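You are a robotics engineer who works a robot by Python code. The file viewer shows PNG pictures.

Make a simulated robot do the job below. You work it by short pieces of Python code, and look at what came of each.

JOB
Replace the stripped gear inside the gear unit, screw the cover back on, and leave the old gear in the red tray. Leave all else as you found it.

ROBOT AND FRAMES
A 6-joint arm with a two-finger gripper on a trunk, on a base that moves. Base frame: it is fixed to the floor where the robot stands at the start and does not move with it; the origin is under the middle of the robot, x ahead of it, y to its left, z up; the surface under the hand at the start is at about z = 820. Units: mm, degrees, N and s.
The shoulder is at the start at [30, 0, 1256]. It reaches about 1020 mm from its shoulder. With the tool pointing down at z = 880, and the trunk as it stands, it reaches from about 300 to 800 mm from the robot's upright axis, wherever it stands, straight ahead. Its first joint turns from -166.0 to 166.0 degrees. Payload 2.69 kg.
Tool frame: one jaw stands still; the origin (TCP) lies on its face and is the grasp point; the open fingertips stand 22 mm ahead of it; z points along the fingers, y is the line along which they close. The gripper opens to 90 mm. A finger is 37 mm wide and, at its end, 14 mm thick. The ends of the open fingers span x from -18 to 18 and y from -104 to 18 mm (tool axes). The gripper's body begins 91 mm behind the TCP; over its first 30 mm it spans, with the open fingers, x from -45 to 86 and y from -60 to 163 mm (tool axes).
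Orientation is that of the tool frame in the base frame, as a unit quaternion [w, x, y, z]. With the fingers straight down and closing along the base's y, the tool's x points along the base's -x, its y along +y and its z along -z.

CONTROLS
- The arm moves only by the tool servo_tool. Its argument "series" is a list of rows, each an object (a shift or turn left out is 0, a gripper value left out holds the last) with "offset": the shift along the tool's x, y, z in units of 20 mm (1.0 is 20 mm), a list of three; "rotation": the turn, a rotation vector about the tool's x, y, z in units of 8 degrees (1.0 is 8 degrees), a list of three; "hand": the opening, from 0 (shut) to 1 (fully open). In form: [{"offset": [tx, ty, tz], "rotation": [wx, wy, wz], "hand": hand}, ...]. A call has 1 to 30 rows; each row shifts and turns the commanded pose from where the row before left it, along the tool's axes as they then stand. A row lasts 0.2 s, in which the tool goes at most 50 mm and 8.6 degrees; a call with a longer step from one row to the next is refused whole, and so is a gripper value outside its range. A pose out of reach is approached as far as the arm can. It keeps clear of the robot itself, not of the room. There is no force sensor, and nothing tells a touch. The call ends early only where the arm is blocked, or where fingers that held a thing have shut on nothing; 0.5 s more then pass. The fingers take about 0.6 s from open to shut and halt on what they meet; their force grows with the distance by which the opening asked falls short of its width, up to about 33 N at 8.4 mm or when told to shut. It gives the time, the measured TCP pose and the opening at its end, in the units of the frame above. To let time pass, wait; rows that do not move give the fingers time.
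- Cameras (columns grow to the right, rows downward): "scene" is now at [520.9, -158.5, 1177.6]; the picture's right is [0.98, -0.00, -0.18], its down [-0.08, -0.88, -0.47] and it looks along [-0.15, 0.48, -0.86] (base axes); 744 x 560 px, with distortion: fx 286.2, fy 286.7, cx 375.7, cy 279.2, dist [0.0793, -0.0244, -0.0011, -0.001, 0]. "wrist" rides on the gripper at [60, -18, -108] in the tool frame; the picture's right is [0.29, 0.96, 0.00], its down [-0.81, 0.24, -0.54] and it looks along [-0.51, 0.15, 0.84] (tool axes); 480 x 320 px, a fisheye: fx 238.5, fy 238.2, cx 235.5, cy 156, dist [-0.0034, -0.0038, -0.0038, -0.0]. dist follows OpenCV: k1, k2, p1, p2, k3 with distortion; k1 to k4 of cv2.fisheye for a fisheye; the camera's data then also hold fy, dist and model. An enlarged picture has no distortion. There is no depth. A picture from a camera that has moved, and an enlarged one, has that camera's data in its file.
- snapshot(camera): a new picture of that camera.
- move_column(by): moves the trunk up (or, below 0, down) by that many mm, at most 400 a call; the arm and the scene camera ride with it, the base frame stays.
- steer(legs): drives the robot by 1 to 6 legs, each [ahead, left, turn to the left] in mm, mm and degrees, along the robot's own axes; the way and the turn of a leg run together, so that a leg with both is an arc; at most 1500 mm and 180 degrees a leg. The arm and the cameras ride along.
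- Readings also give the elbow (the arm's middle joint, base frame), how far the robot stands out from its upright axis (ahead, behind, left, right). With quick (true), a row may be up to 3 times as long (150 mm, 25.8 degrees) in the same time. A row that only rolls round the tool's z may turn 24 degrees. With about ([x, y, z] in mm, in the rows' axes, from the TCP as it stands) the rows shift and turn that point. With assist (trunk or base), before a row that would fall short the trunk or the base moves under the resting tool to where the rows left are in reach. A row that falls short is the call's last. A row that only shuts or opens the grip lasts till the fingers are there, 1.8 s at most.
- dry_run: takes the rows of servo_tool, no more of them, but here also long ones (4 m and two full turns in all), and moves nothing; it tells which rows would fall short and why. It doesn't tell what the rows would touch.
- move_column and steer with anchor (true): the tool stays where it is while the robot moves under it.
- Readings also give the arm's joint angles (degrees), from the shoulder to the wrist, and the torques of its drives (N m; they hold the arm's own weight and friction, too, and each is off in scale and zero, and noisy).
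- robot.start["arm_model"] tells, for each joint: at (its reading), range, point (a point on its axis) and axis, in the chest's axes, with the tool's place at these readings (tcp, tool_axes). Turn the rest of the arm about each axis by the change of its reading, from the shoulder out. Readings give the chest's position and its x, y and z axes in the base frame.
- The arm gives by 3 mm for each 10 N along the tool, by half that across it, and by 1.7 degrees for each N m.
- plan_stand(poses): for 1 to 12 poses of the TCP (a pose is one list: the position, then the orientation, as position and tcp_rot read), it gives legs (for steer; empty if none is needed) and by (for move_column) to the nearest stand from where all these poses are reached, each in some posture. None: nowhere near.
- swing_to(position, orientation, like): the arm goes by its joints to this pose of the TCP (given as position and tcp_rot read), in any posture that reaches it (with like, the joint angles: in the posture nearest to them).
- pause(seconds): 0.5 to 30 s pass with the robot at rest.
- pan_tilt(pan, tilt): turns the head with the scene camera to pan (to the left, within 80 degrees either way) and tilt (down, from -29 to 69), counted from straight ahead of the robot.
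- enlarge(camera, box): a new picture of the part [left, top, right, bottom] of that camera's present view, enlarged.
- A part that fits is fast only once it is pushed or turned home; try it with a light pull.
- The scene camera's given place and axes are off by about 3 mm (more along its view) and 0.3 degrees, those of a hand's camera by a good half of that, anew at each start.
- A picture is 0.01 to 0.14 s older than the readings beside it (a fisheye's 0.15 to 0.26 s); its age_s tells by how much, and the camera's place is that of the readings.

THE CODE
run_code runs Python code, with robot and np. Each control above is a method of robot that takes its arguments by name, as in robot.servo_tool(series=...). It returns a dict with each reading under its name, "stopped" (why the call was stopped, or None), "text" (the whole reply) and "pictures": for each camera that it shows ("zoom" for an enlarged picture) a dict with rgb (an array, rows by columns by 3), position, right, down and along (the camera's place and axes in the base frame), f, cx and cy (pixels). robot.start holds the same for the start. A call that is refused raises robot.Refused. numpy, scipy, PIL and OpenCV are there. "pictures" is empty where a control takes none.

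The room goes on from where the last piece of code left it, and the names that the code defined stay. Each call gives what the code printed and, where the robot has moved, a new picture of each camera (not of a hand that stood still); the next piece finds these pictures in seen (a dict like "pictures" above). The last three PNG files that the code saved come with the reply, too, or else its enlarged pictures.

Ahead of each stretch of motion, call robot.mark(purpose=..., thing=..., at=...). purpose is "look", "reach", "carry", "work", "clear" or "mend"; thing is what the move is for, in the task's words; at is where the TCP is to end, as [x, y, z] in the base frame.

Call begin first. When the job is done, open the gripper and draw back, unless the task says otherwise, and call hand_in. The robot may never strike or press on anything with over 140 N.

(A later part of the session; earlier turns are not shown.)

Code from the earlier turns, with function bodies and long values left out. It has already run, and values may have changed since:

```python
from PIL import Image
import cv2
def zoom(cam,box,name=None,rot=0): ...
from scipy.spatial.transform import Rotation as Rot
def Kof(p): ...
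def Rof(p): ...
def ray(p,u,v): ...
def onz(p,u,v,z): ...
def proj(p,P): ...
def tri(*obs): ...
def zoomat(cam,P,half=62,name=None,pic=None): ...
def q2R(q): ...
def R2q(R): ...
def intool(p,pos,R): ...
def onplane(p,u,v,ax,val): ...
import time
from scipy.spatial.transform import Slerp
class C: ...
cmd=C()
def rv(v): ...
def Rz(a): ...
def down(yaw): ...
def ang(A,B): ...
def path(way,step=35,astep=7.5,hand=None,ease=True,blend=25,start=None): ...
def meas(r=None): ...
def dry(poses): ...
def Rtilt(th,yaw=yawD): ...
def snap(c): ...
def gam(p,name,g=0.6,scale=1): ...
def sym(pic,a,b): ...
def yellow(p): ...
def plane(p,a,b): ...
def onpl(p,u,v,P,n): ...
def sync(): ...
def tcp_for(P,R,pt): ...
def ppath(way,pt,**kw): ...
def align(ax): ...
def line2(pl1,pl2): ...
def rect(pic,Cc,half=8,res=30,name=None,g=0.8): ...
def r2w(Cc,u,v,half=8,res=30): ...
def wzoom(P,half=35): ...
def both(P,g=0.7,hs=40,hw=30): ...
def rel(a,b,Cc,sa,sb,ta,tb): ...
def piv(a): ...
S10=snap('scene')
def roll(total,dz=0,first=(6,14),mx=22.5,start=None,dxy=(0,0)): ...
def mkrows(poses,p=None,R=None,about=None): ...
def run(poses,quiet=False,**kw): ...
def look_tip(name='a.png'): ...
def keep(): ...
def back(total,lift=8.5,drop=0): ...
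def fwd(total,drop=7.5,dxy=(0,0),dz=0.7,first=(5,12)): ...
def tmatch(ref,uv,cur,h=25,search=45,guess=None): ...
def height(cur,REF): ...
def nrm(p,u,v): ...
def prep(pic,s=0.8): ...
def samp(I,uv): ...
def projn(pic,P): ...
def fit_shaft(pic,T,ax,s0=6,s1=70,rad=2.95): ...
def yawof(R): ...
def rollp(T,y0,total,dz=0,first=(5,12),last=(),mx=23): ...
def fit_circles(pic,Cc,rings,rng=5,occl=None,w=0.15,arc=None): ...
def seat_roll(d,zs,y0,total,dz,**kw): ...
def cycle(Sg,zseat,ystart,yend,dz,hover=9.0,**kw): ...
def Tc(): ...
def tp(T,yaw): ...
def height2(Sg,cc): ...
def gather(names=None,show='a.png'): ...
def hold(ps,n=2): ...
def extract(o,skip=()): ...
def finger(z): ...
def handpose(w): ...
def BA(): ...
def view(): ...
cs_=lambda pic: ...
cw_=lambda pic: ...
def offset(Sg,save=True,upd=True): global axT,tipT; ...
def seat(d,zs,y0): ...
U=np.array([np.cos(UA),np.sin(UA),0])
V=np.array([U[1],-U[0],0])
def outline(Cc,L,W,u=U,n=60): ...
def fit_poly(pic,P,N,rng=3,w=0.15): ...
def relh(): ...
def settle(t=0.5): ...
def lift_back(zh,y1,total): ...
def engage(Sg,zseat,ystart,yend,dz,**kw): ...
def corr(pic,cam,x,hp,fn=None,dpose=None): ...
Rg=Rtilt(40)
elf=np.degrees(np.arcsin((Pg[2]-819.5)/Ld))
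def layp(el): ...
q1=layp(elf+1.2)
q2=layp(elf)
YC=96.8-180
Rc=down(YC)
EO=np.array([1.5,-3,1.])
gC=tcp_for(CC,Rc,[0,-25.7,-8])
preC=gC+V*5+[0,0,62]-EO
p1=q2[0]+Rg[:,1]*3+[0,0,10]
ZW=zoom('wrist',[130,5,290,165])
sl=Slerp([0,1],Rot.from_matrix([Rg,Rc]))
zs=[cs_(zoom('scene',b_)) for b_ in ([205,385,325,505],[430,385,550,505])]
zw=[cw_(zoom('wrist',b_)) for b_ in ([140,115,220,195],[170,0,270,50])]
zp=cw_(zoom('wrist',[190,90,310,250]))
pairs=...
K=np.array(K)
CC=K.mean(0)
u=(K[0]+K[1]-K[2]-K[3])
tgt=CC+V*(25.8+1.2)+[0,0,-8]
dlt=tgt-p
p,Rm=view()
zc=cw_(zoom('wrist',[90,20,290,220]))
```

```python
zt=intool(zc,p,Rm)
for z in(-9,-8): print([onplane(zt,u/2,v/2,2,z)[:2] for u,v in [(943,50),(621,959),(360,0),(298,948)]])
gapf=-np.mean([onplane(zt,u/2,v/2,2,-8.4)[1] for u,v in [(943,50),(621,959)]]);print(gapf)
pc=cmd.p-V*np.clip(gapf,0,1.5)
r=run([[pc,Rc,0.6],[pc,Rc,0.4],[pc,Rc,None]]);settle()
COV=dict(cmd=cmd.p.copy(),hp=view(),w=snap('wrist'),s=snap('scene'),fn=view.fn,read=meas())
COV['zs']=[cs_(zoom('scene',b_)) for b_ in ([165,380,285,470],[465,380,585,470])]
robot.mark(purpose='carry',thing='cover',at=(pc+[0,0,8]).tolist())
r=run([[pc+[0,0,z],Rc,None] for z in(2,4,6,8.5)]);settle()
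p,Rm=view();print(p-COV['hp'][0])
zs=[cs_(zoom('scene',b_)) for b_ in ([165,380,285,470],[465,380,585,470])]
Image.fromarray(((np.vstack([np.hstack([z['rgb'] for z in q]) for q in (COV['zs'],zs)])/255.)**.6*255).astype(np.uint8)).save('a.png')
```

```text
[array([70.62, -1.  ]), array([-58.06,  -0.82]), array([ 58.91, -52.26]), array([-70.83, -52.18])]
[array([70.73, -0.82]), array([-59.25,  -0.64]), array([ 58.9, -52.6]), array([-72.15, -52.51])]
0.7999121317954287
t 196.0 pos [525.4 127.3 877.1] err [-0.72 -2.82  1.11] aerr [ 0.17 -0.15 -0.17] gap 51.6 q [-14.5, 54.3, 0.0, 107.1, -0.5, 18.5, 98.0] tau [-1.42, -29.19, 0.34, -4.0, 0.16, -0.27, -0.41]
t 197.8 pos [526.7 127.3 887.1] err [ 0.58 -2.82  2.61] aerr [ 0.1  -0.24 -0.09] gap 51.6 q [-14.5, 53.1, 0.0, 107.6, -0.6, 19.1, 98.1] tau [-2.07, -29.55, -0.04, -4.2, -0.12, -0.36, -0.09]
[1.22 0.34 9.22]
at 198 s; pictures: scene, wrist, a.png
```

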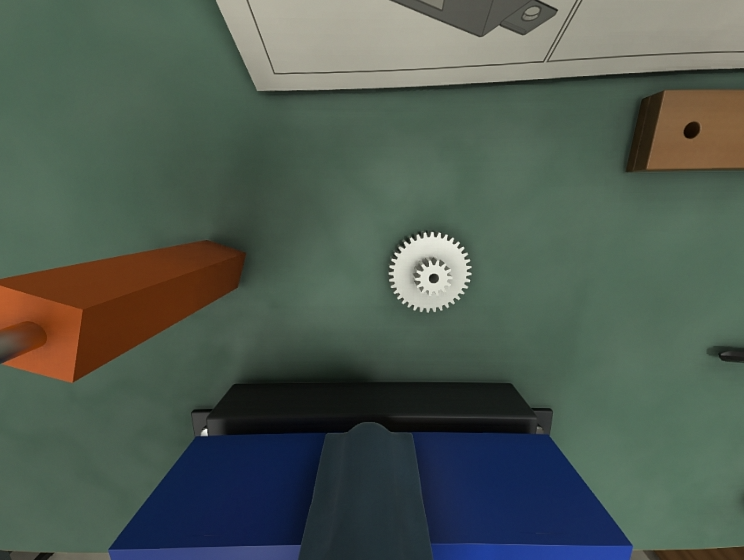

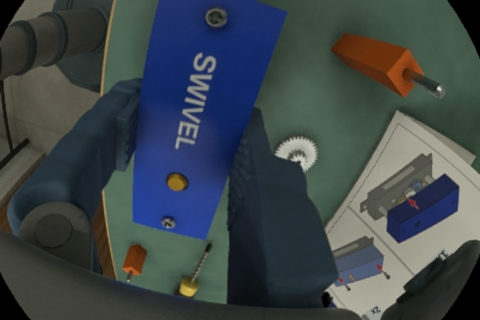

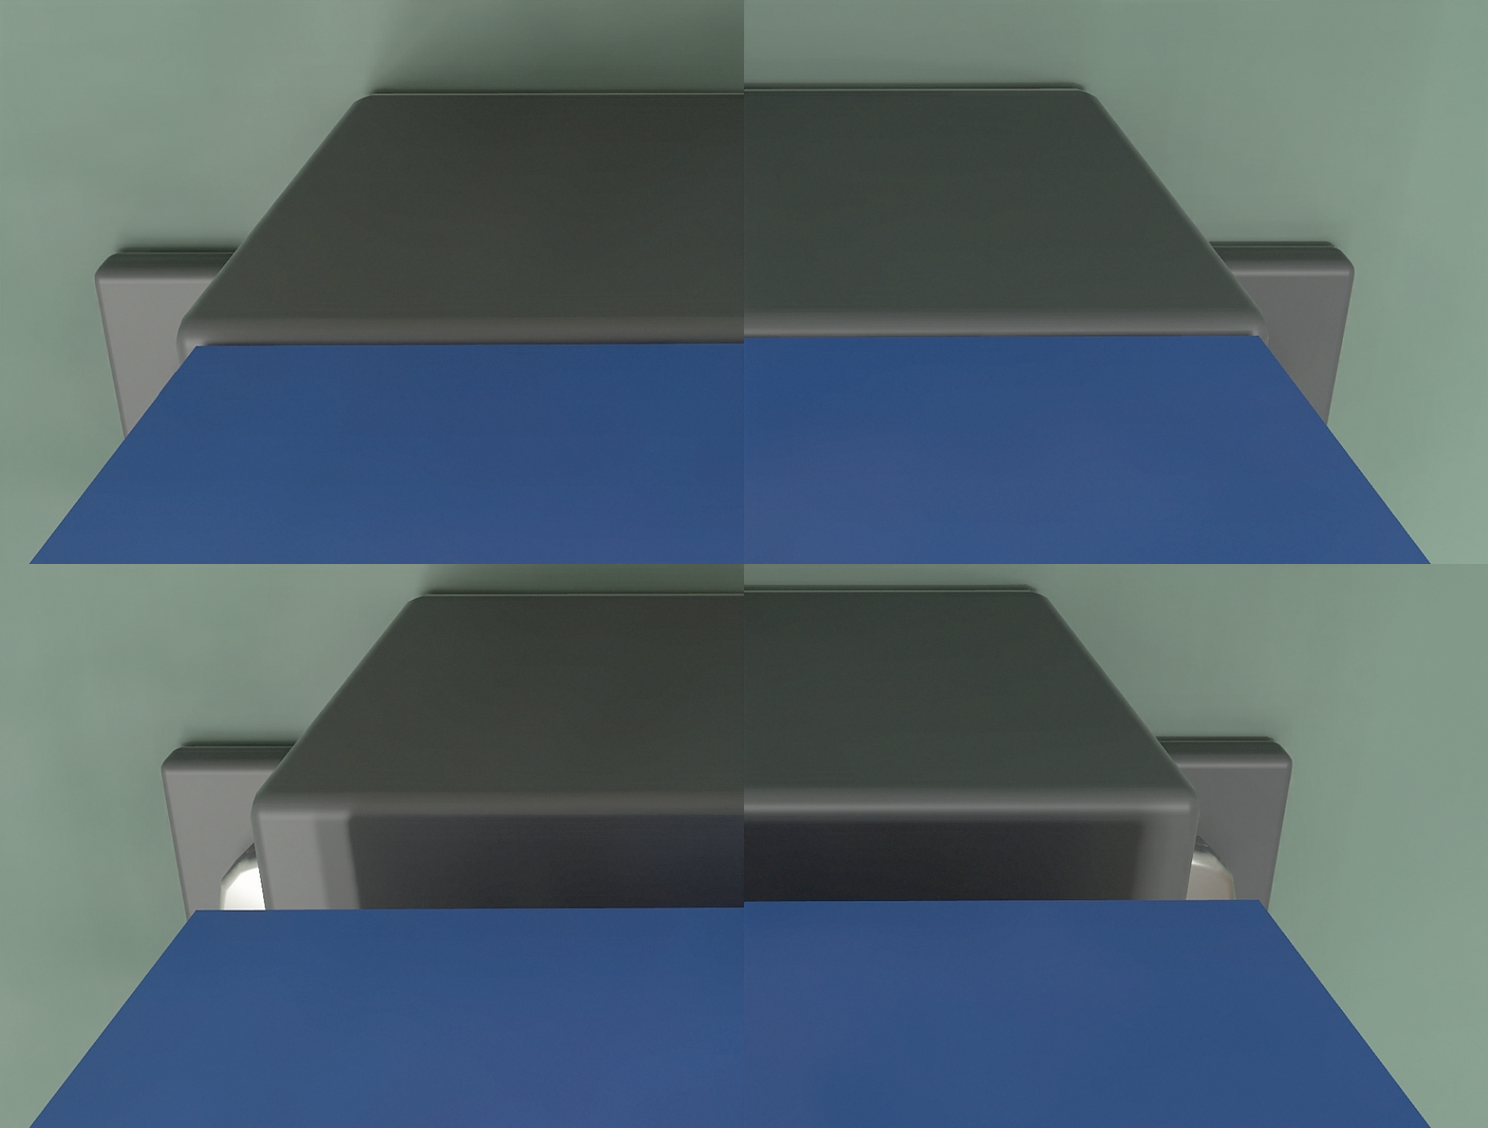

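```python
COV['zs9']=zs;COV['hp9']=(p,Rm);COV['w9']=snap('wrist');COV['zw9']=cw_(zoom('wrist',[130,150,220,240]))
r=run([[pc+[0,0,z],Rc,None] for z in(11,15,22,32,44,56,66,72)]);
s_=snap('scene');Image.fromarray(s_['rgb']).save('a.png')
zz=zoom('wrist',[130,150,220,240]);gam(zz,'b.png',0.6)
print([onz(S10,*uv,820) for uv in [(148,420)]])
```

```text
t 200.2 pos [527.4 127.2 950. ] err [ 1.28 -2.92  2.01] aerr [ 0.1  -0.24 -0.09] gap 51.6 q [-14.5, 45.3, 0.0, 109.9, -0.4, 24.6, 98.0] tau [-2.43, -27.83, 0.33, -6.2, -0.06, 0.0, 0.0]
[array([390.76, 347.58, 820.  ])]
at 200 s; pictures: scene, wrist, a.png, b.png
```

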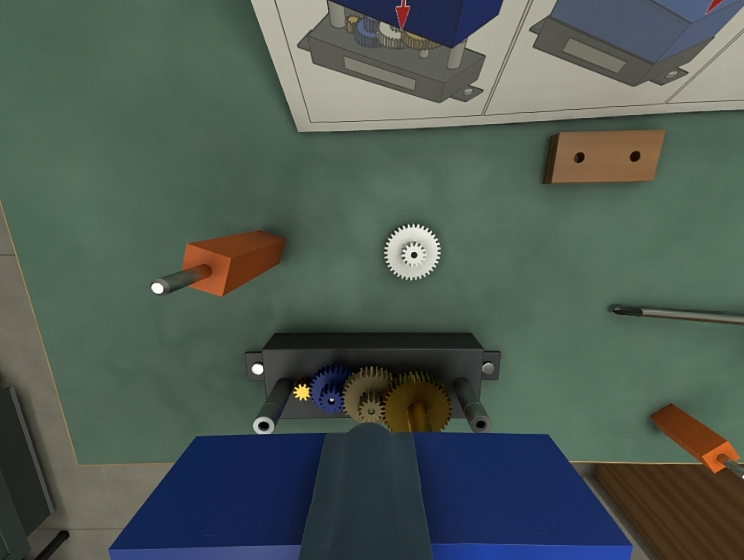

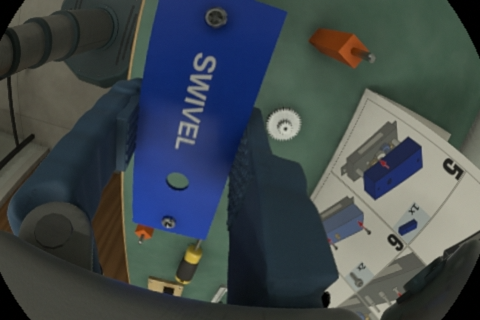

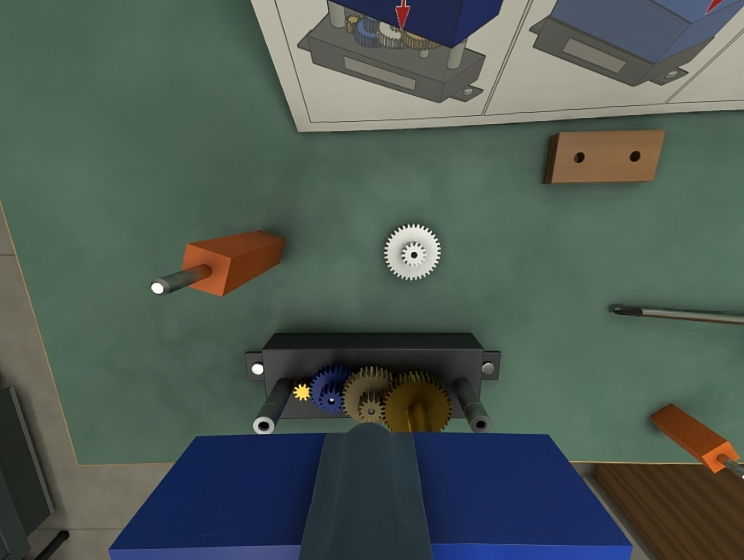

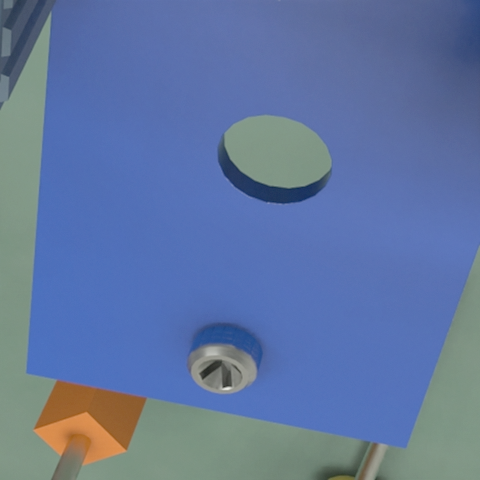

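```python
settle();p,Rm=view();COV['hp72']=(p,Rm);COV['cmd72']=cmd.p.copy()
ZI=cs_(zoom('scene',[285,340,455,440]));gam(ZI,'a.png',0.55,1.7)
COV['zs72']=[cs_(zoom('scene',b_)) for b_ in ([185,330,335,443],[420,330,570,443])]
Image.fromarray(((np.hstack([z['rgb'] for z in COV['zs72']])/255.)**.6*255).astype(np.uint8)).save('b.png')
z0,z1=[intool(z,*COV['hp']) for z in COV['zs']]
print(onplane(z0,197,346,1,0),onplane(z1,1259-744,336,1,0),onplane(z0,370,93,1,1))
```

```text
[71.93  0.   32.35] [-72.57   0.    32.37] [72.73  1.   57.72]
at 201 s; pictures: scene, wrist, a.png, b.png
```

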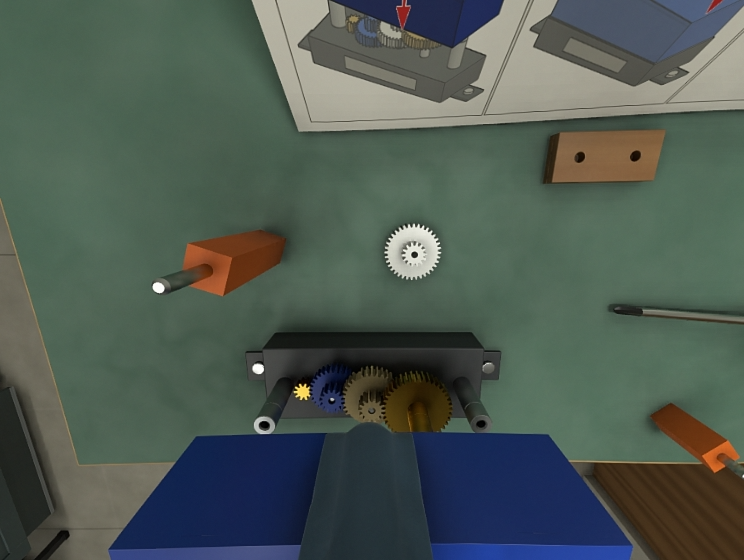

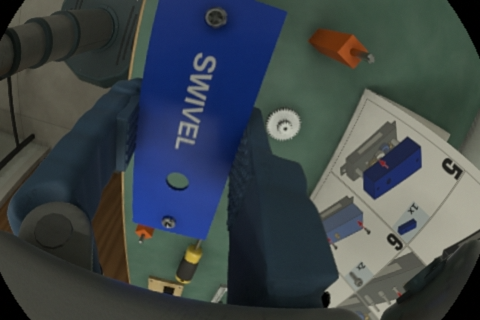

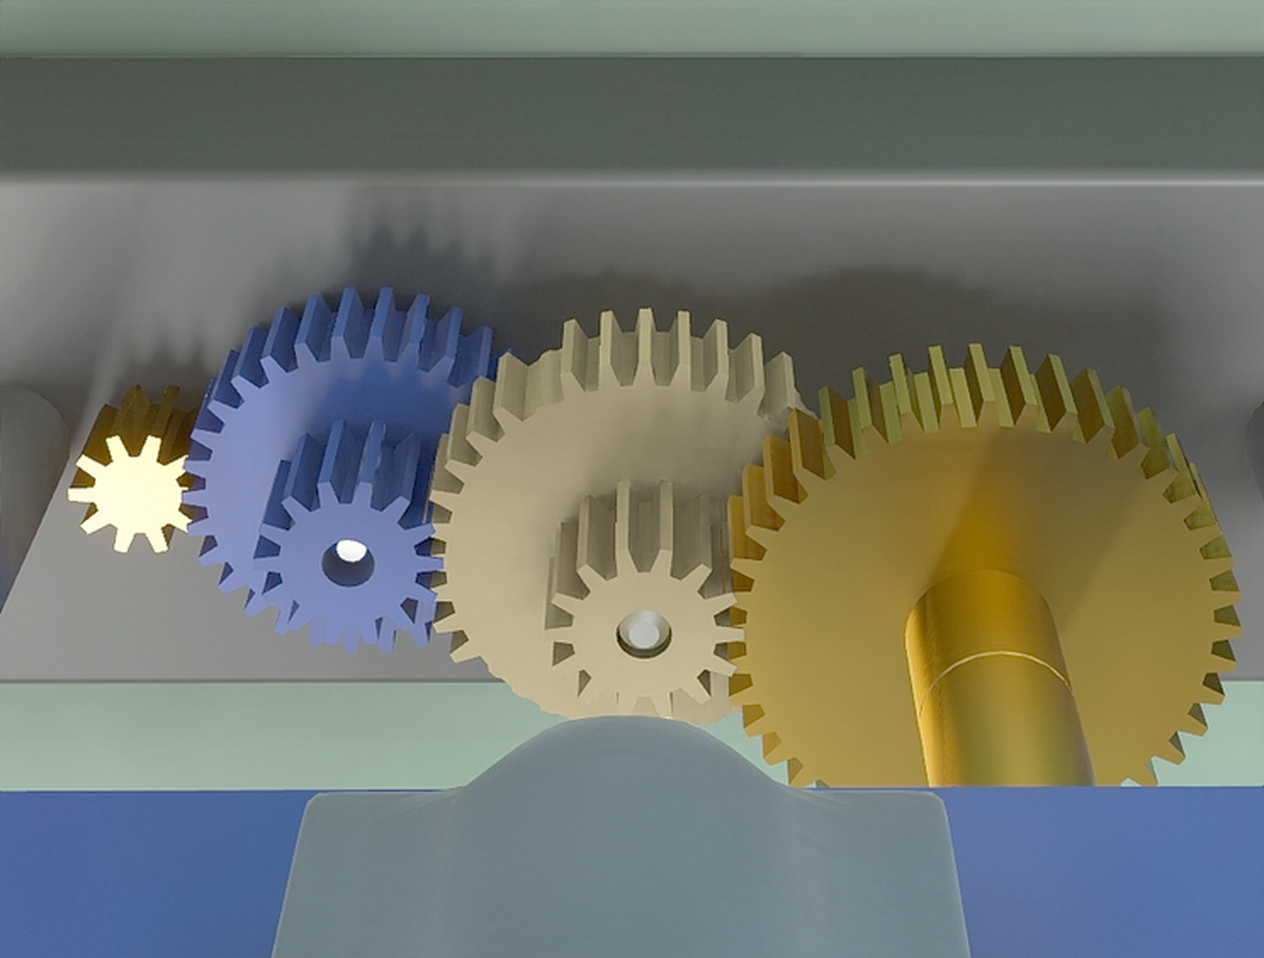

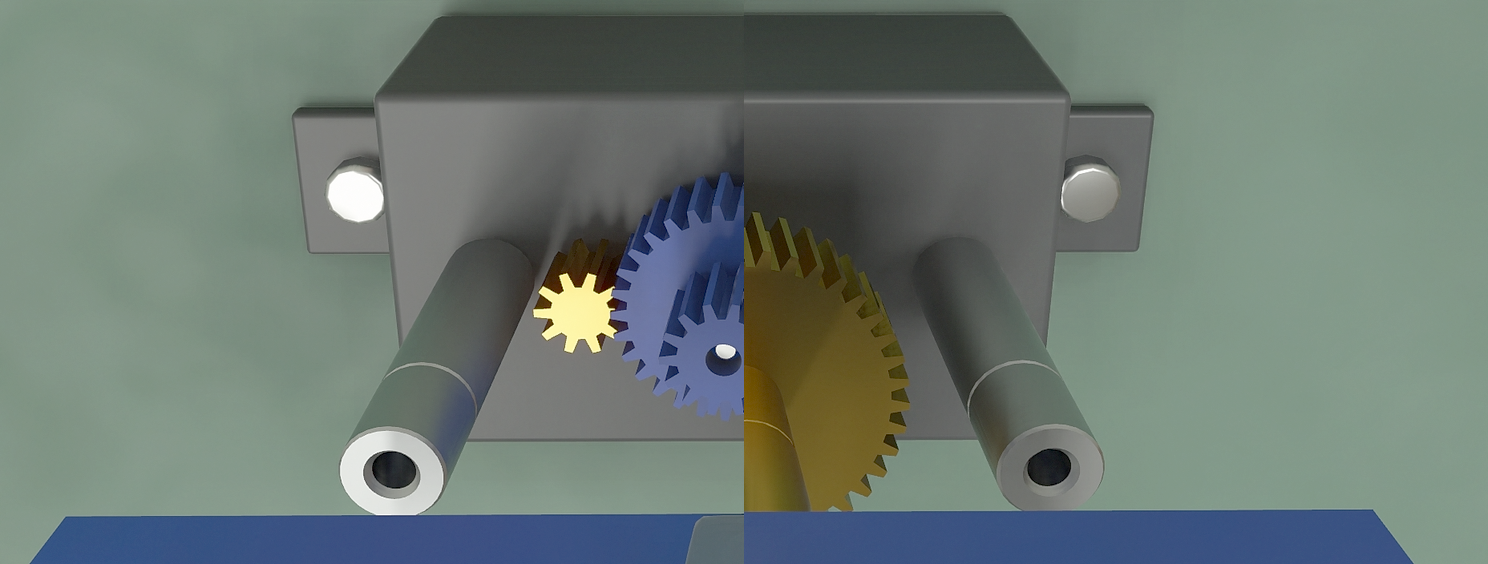

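```python
ccT=np.array([0,-25.8,31.7]);PK=np.array([477,290,819.])
Rk=down(YC+90);c0=cmd.p+cmd.R@ccT
ps=ppath([([470,200,c0[2]+2],down(YC+45)),(PK*[1,1,0]+[0,0,c0[2]-6],Rk),(PK+[0,0,8],Rk)],ccT,step=28,astep=8,blend=18)
ps+=[[tcp_for(PK+[0,0,z],Rk,ccT),Rk,None] for z in(3,0)]
robot.mark(purpose='carry',thing='cover',at=ps[-1][0].tolist())
r=run(ps)
zs=[zoom('scene',b_) for b_ in ([165,380,285,470],[465,380,585,470])]
Image.fromarray(((np.hstack([z['rgb'] for z in zs])/255.)**.6*255).astype(np.uint8)).save('a.png')
```

```text
t 204.7 pos [474.9 313.1 852.3] err [ 0.95 -2.52  1.6 ] aerr [0.23 0.01 0.03] gap 51.6 q [-35.2, 59.5, 0.0, 99.5, -0.5, 20.9, 28.8] tau [-1.3, -30.95, 0.27, -5.19, 0.1, -0.01, -0.24]
at 205 s; pictures: scene, wrist, a.png
```

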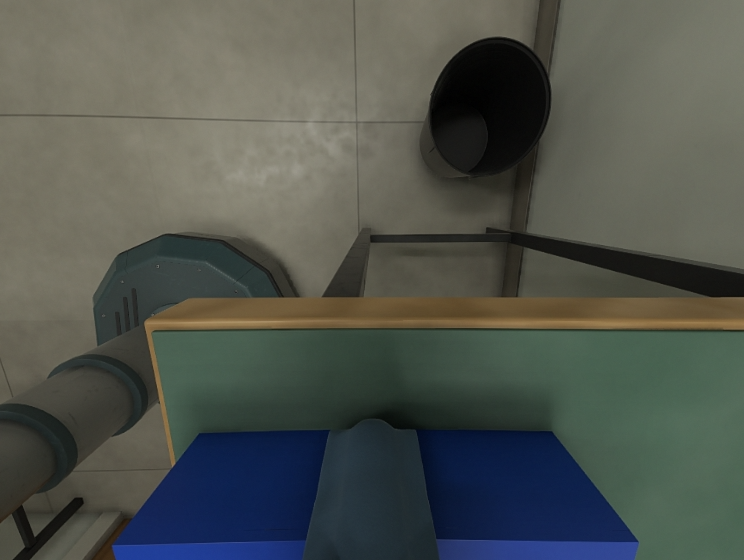

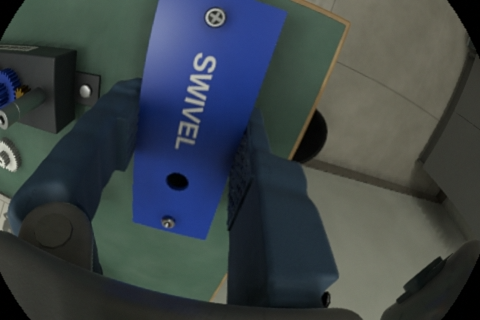

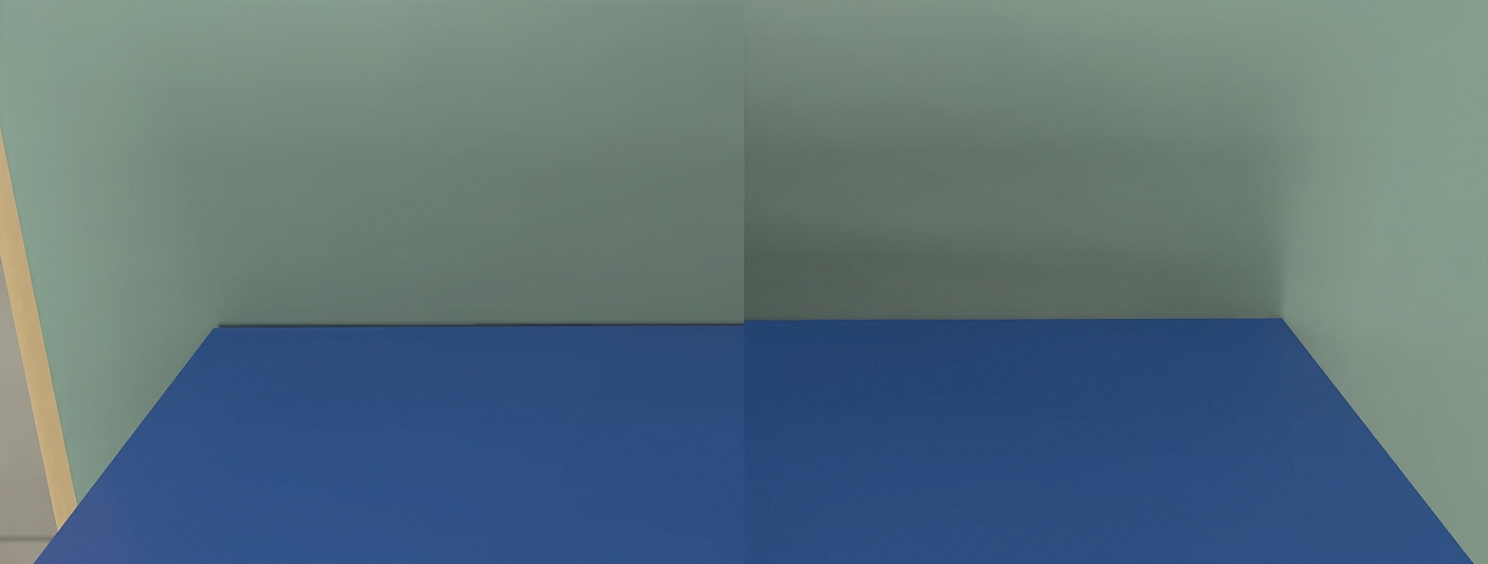

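```python
COV['park']=(cmd.p.copy(),cmd.R.copy(),meas())
YG=96.8;RG=down(YG);BR=np.array([504.6,98.6,897.]);EO=np.array([1.0,-2.5,1.3])
gB=tcp_for(BR,RG,[0,-6,-0.5]);pre=gB-V*5+[0,0,48]-EO
robot.mark(purpose='clear',thing='cover',at=(cmd.p+[0,0,50]).tolist())
p0=cmd.p+[0,0,-0.5];p1=p0+U*4+[0,0,4]
r=run([[p0,Rk,None],[p0,Rk,0.7],[p1,Rk,None],[p1+[0,0,20],Rk,None],[p1+[0,0,46],Rk,None]],quiet=True)
robot.mark(purpose='reach',thing='brass output gear',at=gB.tolist())
ps=path([(cmd.p+[0,-25,42],down(20)),(pre,RG)],astep=8.3,step=35);ps[3][2]=0.36
r=run(ps);settle();p,Rm=view();print(p)
A_s=cs_(zoom('scene',[270,370,600,520]));A_w=cw_(zoom('wrist',[140,20,280,190]))
gam(A_s,'a.png',0.6,1.5);gam(A_w,'b.png',0.6,2)
```

```text
t 209.0 pos [494.6  97.2 946.5] err [ 1.92 -2.6   3.3 ] aerr [-0.25  0.07 -0.33] gap 32.6 q [-11.8, 43.2, 0.0, 116.9, -0.3, 20.0, -85.1] tau [-1.73, -26.15, 0.71, -5.01, -0.09, -0.02, -0.13]
[493.65  98.29 945.64]
at 210 s; pictures: scene, wrist, a.png, b.png
```

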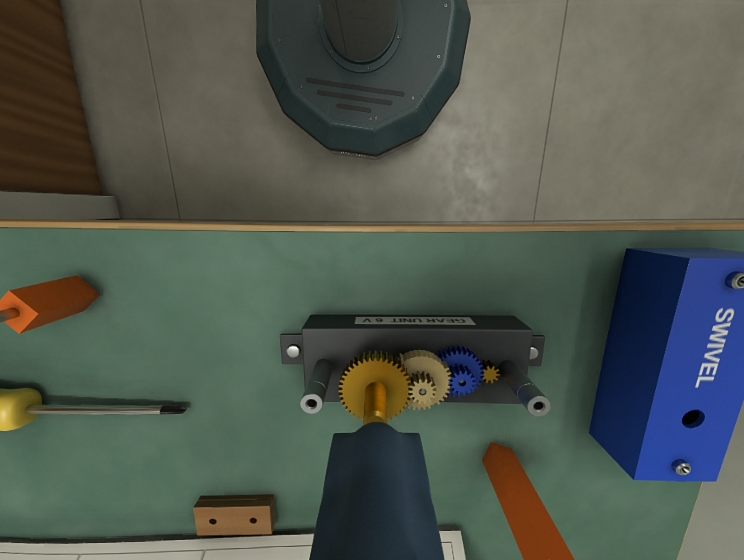

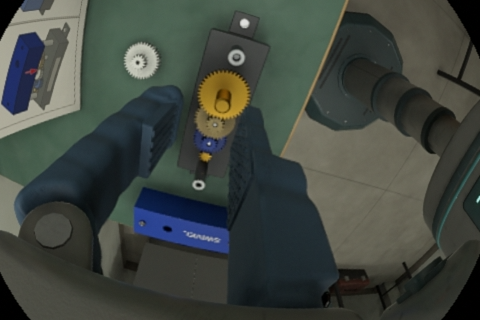

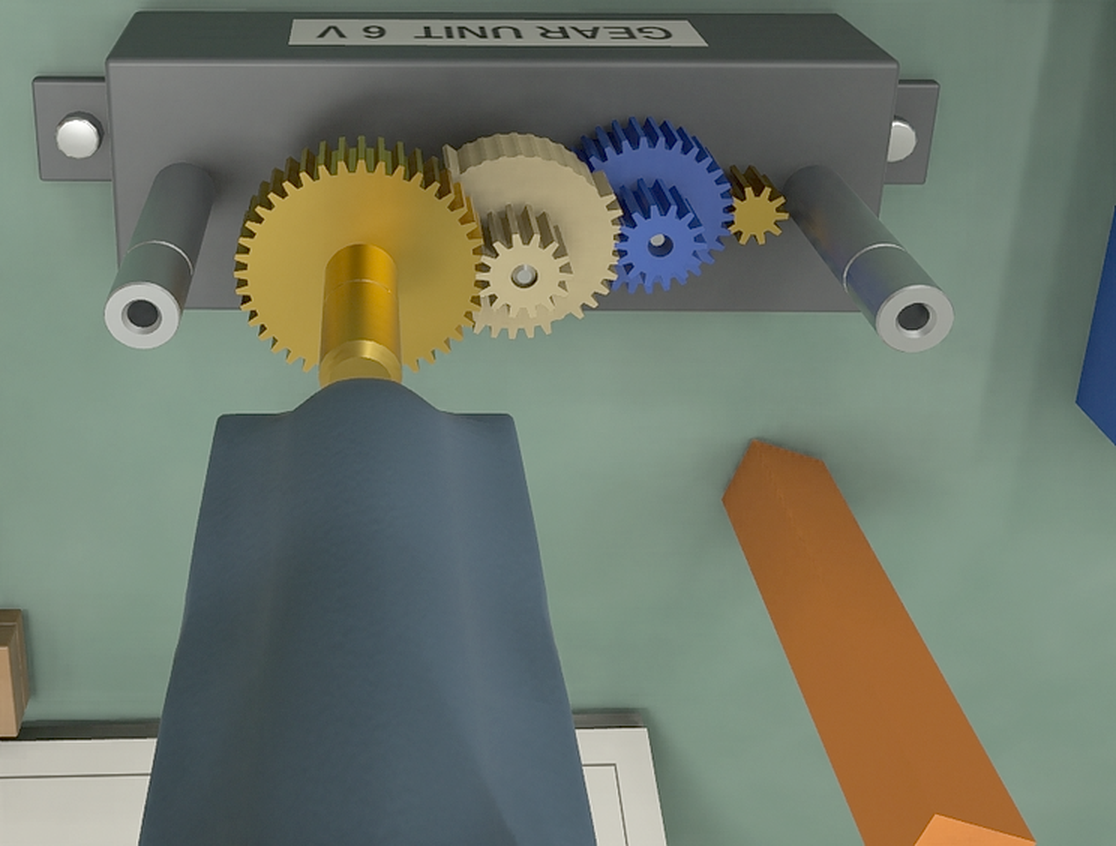

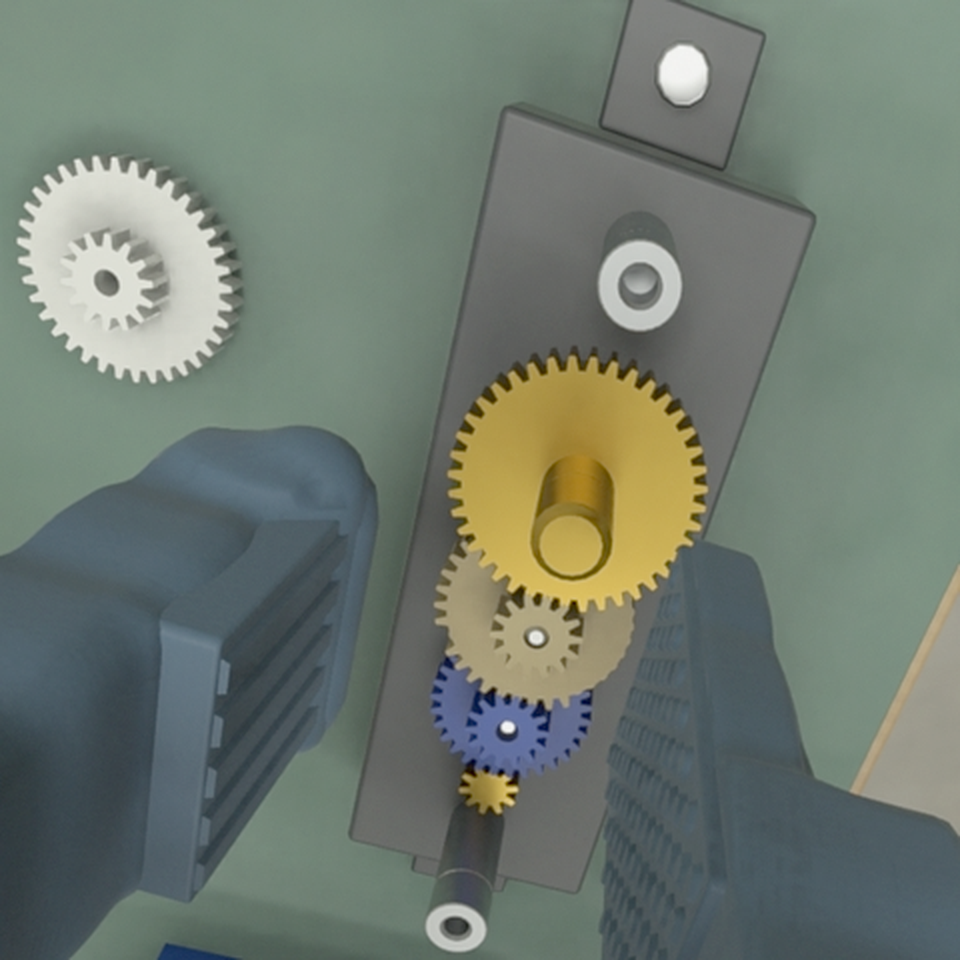

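```python
man={'post1':((142,315),(639.5,285)),'post2':((914.5,319),(456,928)),'wp':((524,276),(536.5,638)),'bp':((660,245),(507,730)),'mp':((759,214),(488,791))}
FE={}
for n,(a_,b_) in man.items():
    FE[n],e=tri((A_s,*(np.array(a_)/1.5-.17)),(A_w,*(np.array(b_)/2-.25)));print(n,FE[n],e[0].round(2))
ZA={}
for n,P in [('post1',FE['post1']),('post2',FE['post2']),('brass',[504.5,98.5,877]),('wp',FE['wp']-[0,0,5]),('bp',FE['bp'])]:
    ZA[n]=(cs_(zoomat('scene',P,60)),cw_(wzoom(P,36)))
ZA['new']=cw_(wzoom([591.3,108.5,830],32));hpA=view.hp
T1=[rect(q,P,25,9,g=.6) for n,P in (('brass',[504.5,98.5,872]),('wp',FE['wp']),('bp',FE['bp'])) for q in ZA[n]]
Image.fromarray(np.vstack([np.hstack(T1[0::2]),np.hstack(T1[1::2])])).save('a.png')
rect(ZA['new'],[591.3,108.5,828],24,20,name='b.png',g=1)
```

```text
post1 [507.93  64.56 881.63] 0.11
post2 [493.57 183.91 881.65] 0.15
wp [500.45 125.18 871.56] 0.03
bp [497.66 150.   862.19] 0.09
mp [495.04 170.76 852.52] 0.03
at 210 s; pictures: a.png, b.png
```

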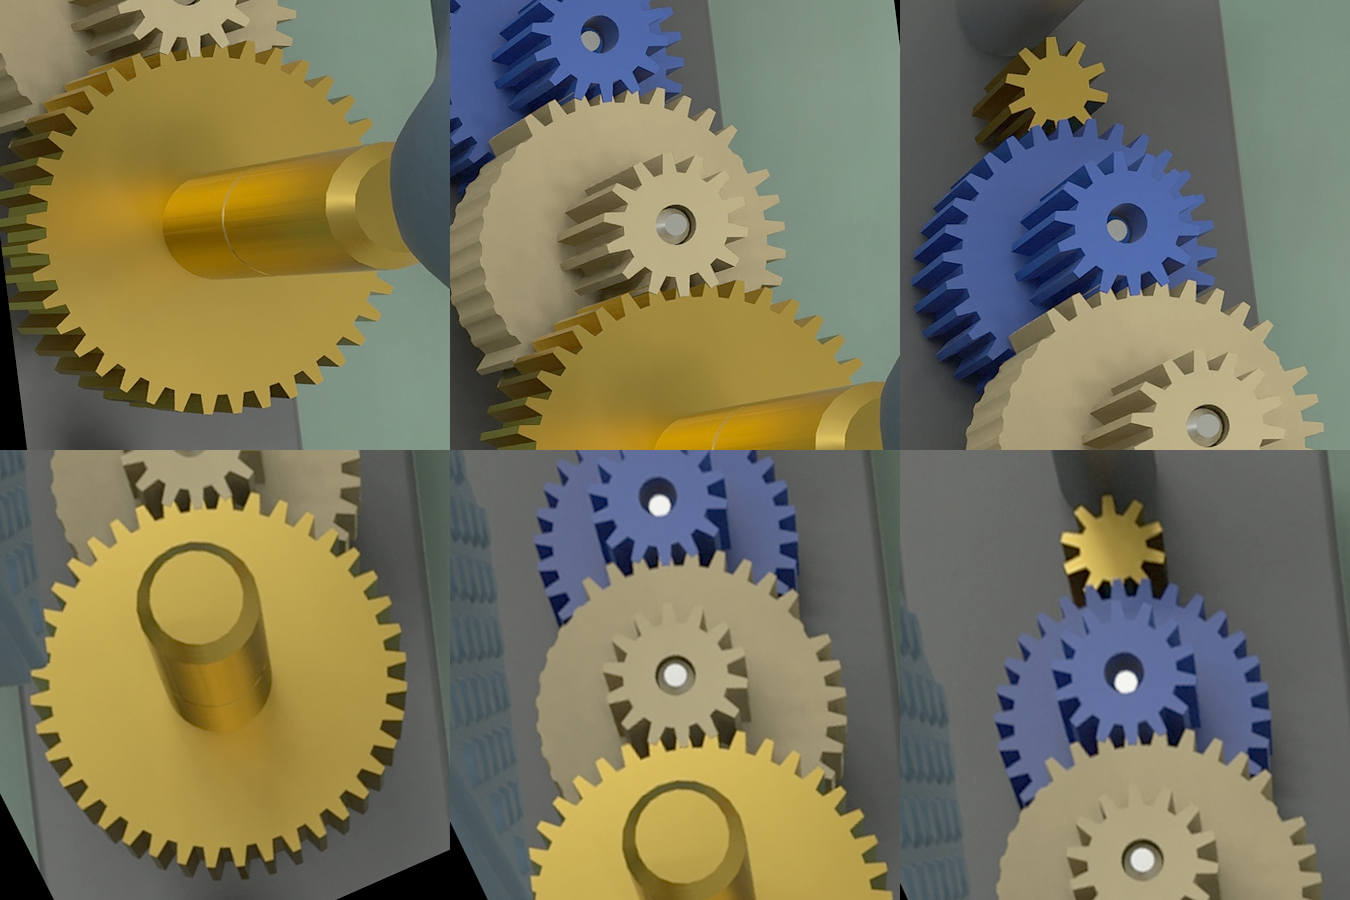

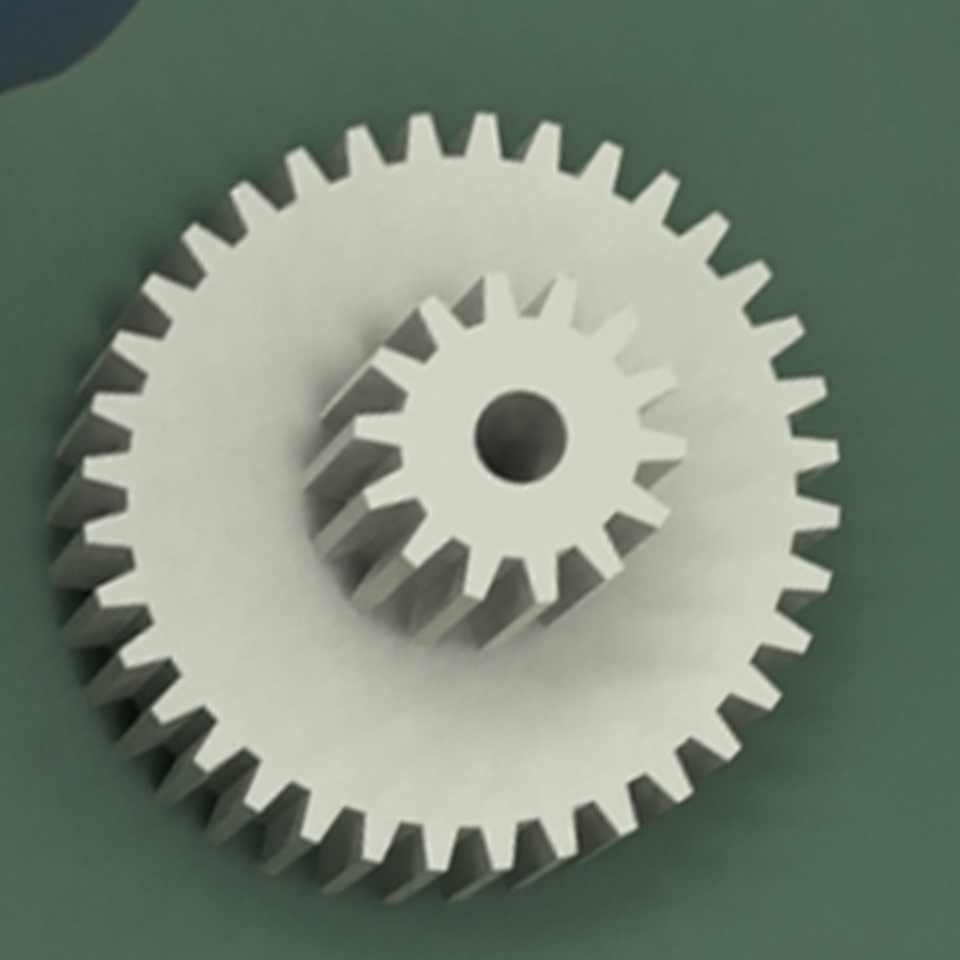

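```python
from scipy.optimize import minimize
def gear_outline(N):
    rt,rr=N/2+0.9,N/2-1.25;wt,wr=0.43,0.87;P=[[rt,0],[rr*np.cos(np.pi/N),rr*np.sin(np.pi/N)]];Nn=[[1,0],[np.cos(np.pi/N),np.sin(np.pi/N)]]
    n=np.array([wr-wt,rt-rr]);n/=np.linalg.norm(n)
    for t in(.2,.5,.8):
        for s in(-1,1): P.append([rr+(rt-rr)*t,s*(wr+(wt-wr)*t)]);Nn.append(n*[1,s])
    P=np.c_[np.array(P),np.zeros(len(P))];Nn=np.c_[np.array(Nn),np.zeros(len(Nn))]
    return np.vstack([P@Rz(360/N*k).T for k in range(N)]),np.vstack([Nn@Rz(360/N*k).T for k in range(N)])
def circ(r,z=0,n=48):
    t=np.linspace(0,2*np.pi,n,endpoint=False);e=np.c_[np.cos(t),np.sin(t),0*t];return e*r+[0,0,z],e
def escore(pic,I,P,N,w=0.13): return np.sqrt(np.linalg.norm(samp(I,projn(pic,P+N*w))-samp(I,projn(pic,P-N*w)),axis=-1)).mean(-1)
def fit_gear(pics,Cc,N,rng=2.5,fitz=True,tilt=False,phase=None,zs=(0,)):
    if isinstance(pics,dict): pics=[pics]
    P0_,N0=gear_outline(N);Is=[prep(q) for q in pics];Ic=prep(pics[-1],1.3);Cc=np.array(Cc,float);best=(-1,)
    g=np.arange(-rng,rng+1e-6,0.3);D0=np.stack(np.meshgrid(g,g),-1).reshape(-1,2);D0=np.c_[D0,np.zeros(len(D0))]
    for dz in zs:
      D=D0+onz(pics[-1],*proj(pics[-1],Cc),Cc[2]+dz)
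      for ph in (np.arange(0,360/N,360/N/8) if phase is None else [phase]):
        sc=escore(pics[-1],Ic,D[:,None]+P0_@Rz(ph).T,N0@Rz(ph).T,0.25)
        if sc.max()>best[0]: best=(sc.max(),D[sc.argmax()],ph)
    o=pics[-1]['position'];sl=(best[1]-o)/(best[1]-o)[2]
    def un(x): return best[1]+[x[0],x[1],0]+(sl*x[3]*3 if fitz else 0),(rv([x[4]*3,x[5]*3,0]) if tilt else np.eye(3))@Rz(best[2]+x[2]*114/N)
    def f(x):
        c,R=un(x);return -np.mean([escore(q,I,c+P0_@R.T,N0@R.T) for q,I in zip(pics,Is)])
    x=np.zeros(6)
    for sz in(0.25,0.08): x=minimize(f,x,method='Nelder-Mead',options=dict(initial_simplex=np.vstack([x,x+np.eye(6)*sz]),xatol=.003,fatol=1e-4,maxfev=900)).x
    c,R=un(x);return dict(c=c,R=R,ph=(best[2]+x[2]*114/N)%(360/N),sc=-f(x),N=N)
def show_gear(pic,G,half=None,res=None):
    half=half or G['N']/2+4;res=res or 170/half;im=rect(pic,G['c'],half,res,g=.7).copy();P,_=gear_outline(G['N'])
    for q in P@G['R'].T+G['c']:
        q=onz(pic,*proj(pic,q),G['c'][2])-G['c'];cv2.circle(im,(int(round((q[0]+half)*res-.5)),int(round((half-q[1])*res-.5))),1,(255,0,0),-1)
    return cv2.resize(im,(340,340))
def pg(n,G): print(n,G['c'],'ph %.2f sc %.2f'%(G['ph'],G['sc']),'axis',np.degrees(G['R'][:2,2]))
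GA={}
t0=time.time()
GA['brass']=fit_gear(ZA['brass'],[503.8,98.2,871.5],40);GA['wpin']=fit_gear(ZA['wp'],[500.5,125.2,872],14);GA['wwheel']=fit_gear(ZA['wp'],[500.5,125.2,862],36);GA['bpin']=fit_gear(ZA['bp'],[497.6,150,863],14)
GA['new']=fit_gear(ZA['new'],[590.5,108,828],36);GA['newp']=fit_gear(ZA['new'],GA['new']['c']+[0,0,10],14,fitz=False)
for n,G in GA.items(): pg(n,G)
pg('brass wrist only',fit_gear(ZA['brass'][1],[503.8,98.2,871.5],40))
POST=[(5.75,0),(3.1,0)]
for n in('post1','post2'):
    FE[n],e=tri(*[(q,*proj(q,fit_circles(q,FE[n],POST,2)[0])) for q in ZA[n]]);print(n,FE[n],e)
print(time.time()-t0)
Image.fromarray(np.vstack([np.hstack([show_gear(ZA[k][i],GA[n]) for n,k in(('brass','brass'),('wpin','wp'),('wwheel','wp'),('bpin','bp'))]) for i in(0,1)])).save('a.png')
Image.fromarray(np.hstack([show_gear(ZA['new'],GA['new']),show_gear(ZA['new'],GA['newp'])]+[rect(q,FE['post1'],8.5,20) for q in ZA['post1']])).save('b.png')
```

```text
brass [503.73  98.34 871.51] ph 6.79 sc 1.97 axis [0. 0.]
wpin [500.54 125.18 871.6 ] ph 19.68 sc 1.92 axis [0. 0.]
wwheel [500.5  125.25 862.6 ] ph 6.64 sc 1.10 axis [0. 0.]
bpin [497.6  150.   862.67] ph 19.71 sc 1.73 axis [0. 0.]
new [590.03 107.56 829.12] ph 6.31 sc 2.28 axis [0. 0.]
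newp [589.72 107.2  839.12] ph 22.00 sc 1.66 axis [0. 0.]
brass wrist only [503.85  97.81 872.94] ph 6.70 sc 2.28 axis [0. 0.]
post1 [507.81  64.61 882.28] [0.12 0.12]
post2 [493.64 184.   881.79] [0.07 0.07]
1.811521053314209
at 210 s; pictures: a.png, b.png
```

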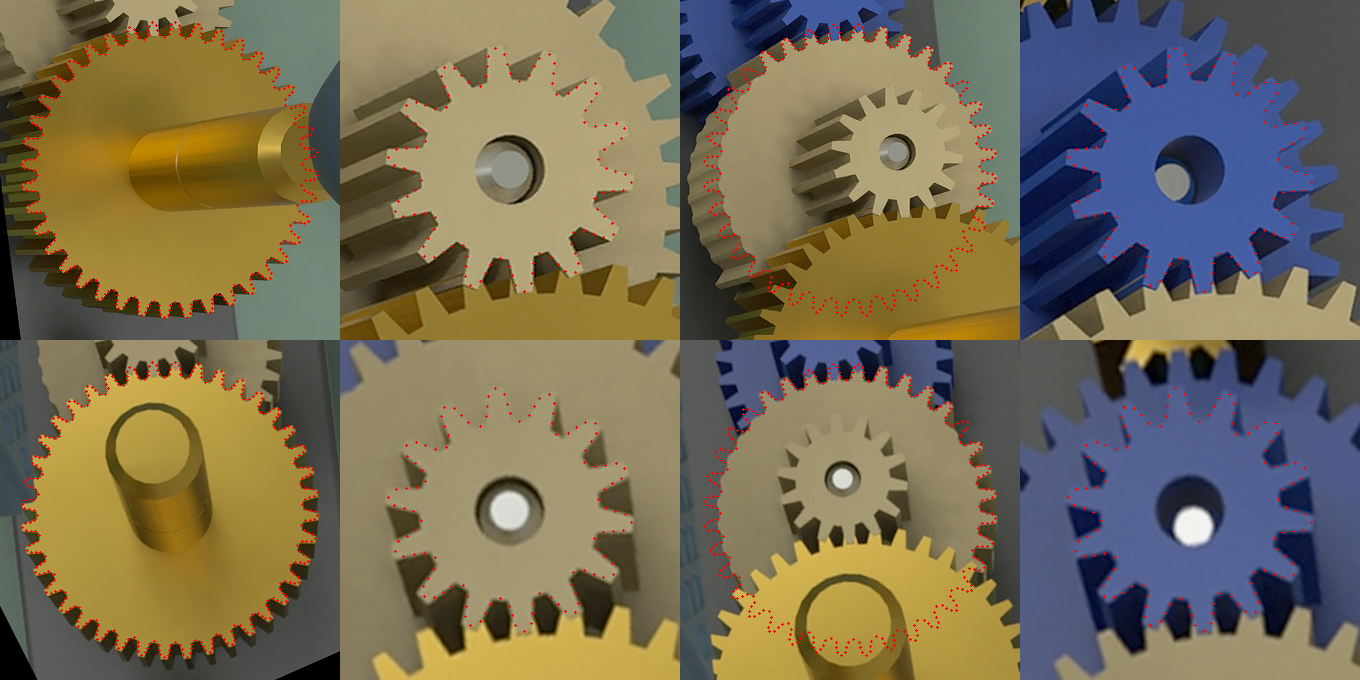

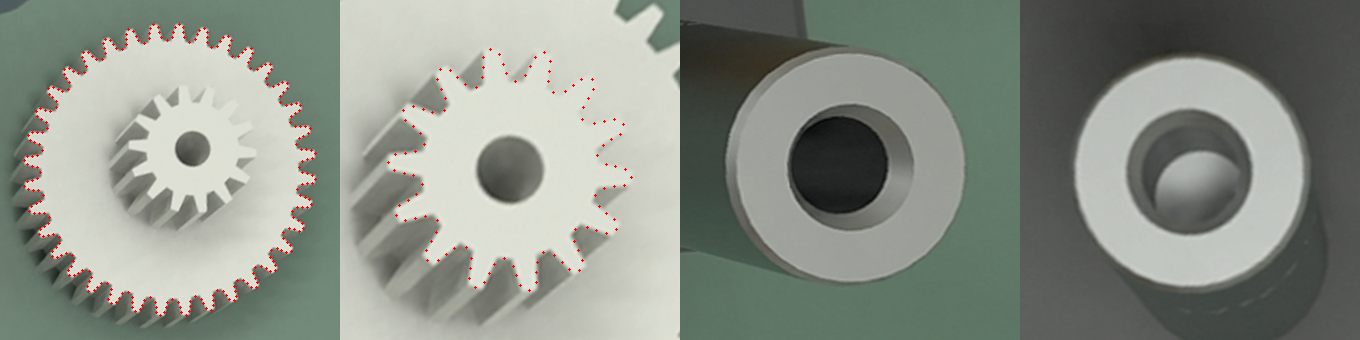

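```python
def gear_outline(N):
    rt,rr=N/2+1.03,N/2-1.12;wt,wr=0.43,0.87;P=[[rt,0],[rr*np.cos(np.pi/N),rr*np.sin(np.pi/N)]];Nn=[[1,0],[np.cos(np.pi/N),np.sin(np.pi/N)]]
    n=np.array([wr-wt,rt-rr]);n/=np.linalg.norm(n)
    for t in(.2,.5,.8):
        for s in(-1,1): P.append([rr+(rt-rr)*t,s*(wr+(wt-wr)*t)]);Nn.append(n*[1,s])
    P=np.c_[np.array(P),np.zeros(len(P))];Nn=np.c_[np.array(Nn),np.zeros(len(Nn))]
    return np.vstack([P@Rz(360/N*k).T for k in range(N)]),np.vstack([Nn@Rz(360/N*k).T for k in range(N)])
pg('brass wrist only',fit_gear(ZA['brass'][1],[503.8,98.2,871.5],40));pg('tilt',fit_gear(ZA['brass'][1],[503.8,98.2,871.5],40,tilt=True))
tgt=GA['brass']['c']-V*7.5+[0,0,25.3];dlt=tgt-p
r=run(path([(cmd.p+dlt*[.3,1,.5],RG),(cmd.p+dlt,RG)],step=18));settle()
p,Rm=view();print(p,tgt)
zb=cw_(wzoom(GA['brass']['c'],50));G=fit_gear(zb,GA['brass']['c'],40);pg('brass',G);print(Rm.T@(G['c']-p))
gam(zb,'a.png',0.6,2)
```

```text
brass wrist only [503.75  98.17 871.78] ph 6.70 sc 2.27 axis [0. 0.]
tilt [503.73  98.21 871.64] ph 6.72 sc 2.27 axis [ 0.19 -0.18]
t 210.8 pos [495.8  95.3 897.7] err [ 0.5  -3.66  3.34] aerr [-0.1   0.24 -0.17] gap 32.6 q [-11.8, 49.7, 0.0, 114.8, -0.9, 15.6, -84.4] tau [-1.93, -26.74, 0.17, -4.42, -0.06, -0.05, -0.08]
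[494.27  95.9  897.  ] [496.28  97.45 896.81]
brass [502.68  97.09 871.8 ] ph 6.64 sc 1.66 axis [0. 0.]
[-0.27 -8.54 25.19]
at 211 s; pictures: scene, wrist, a.png
```

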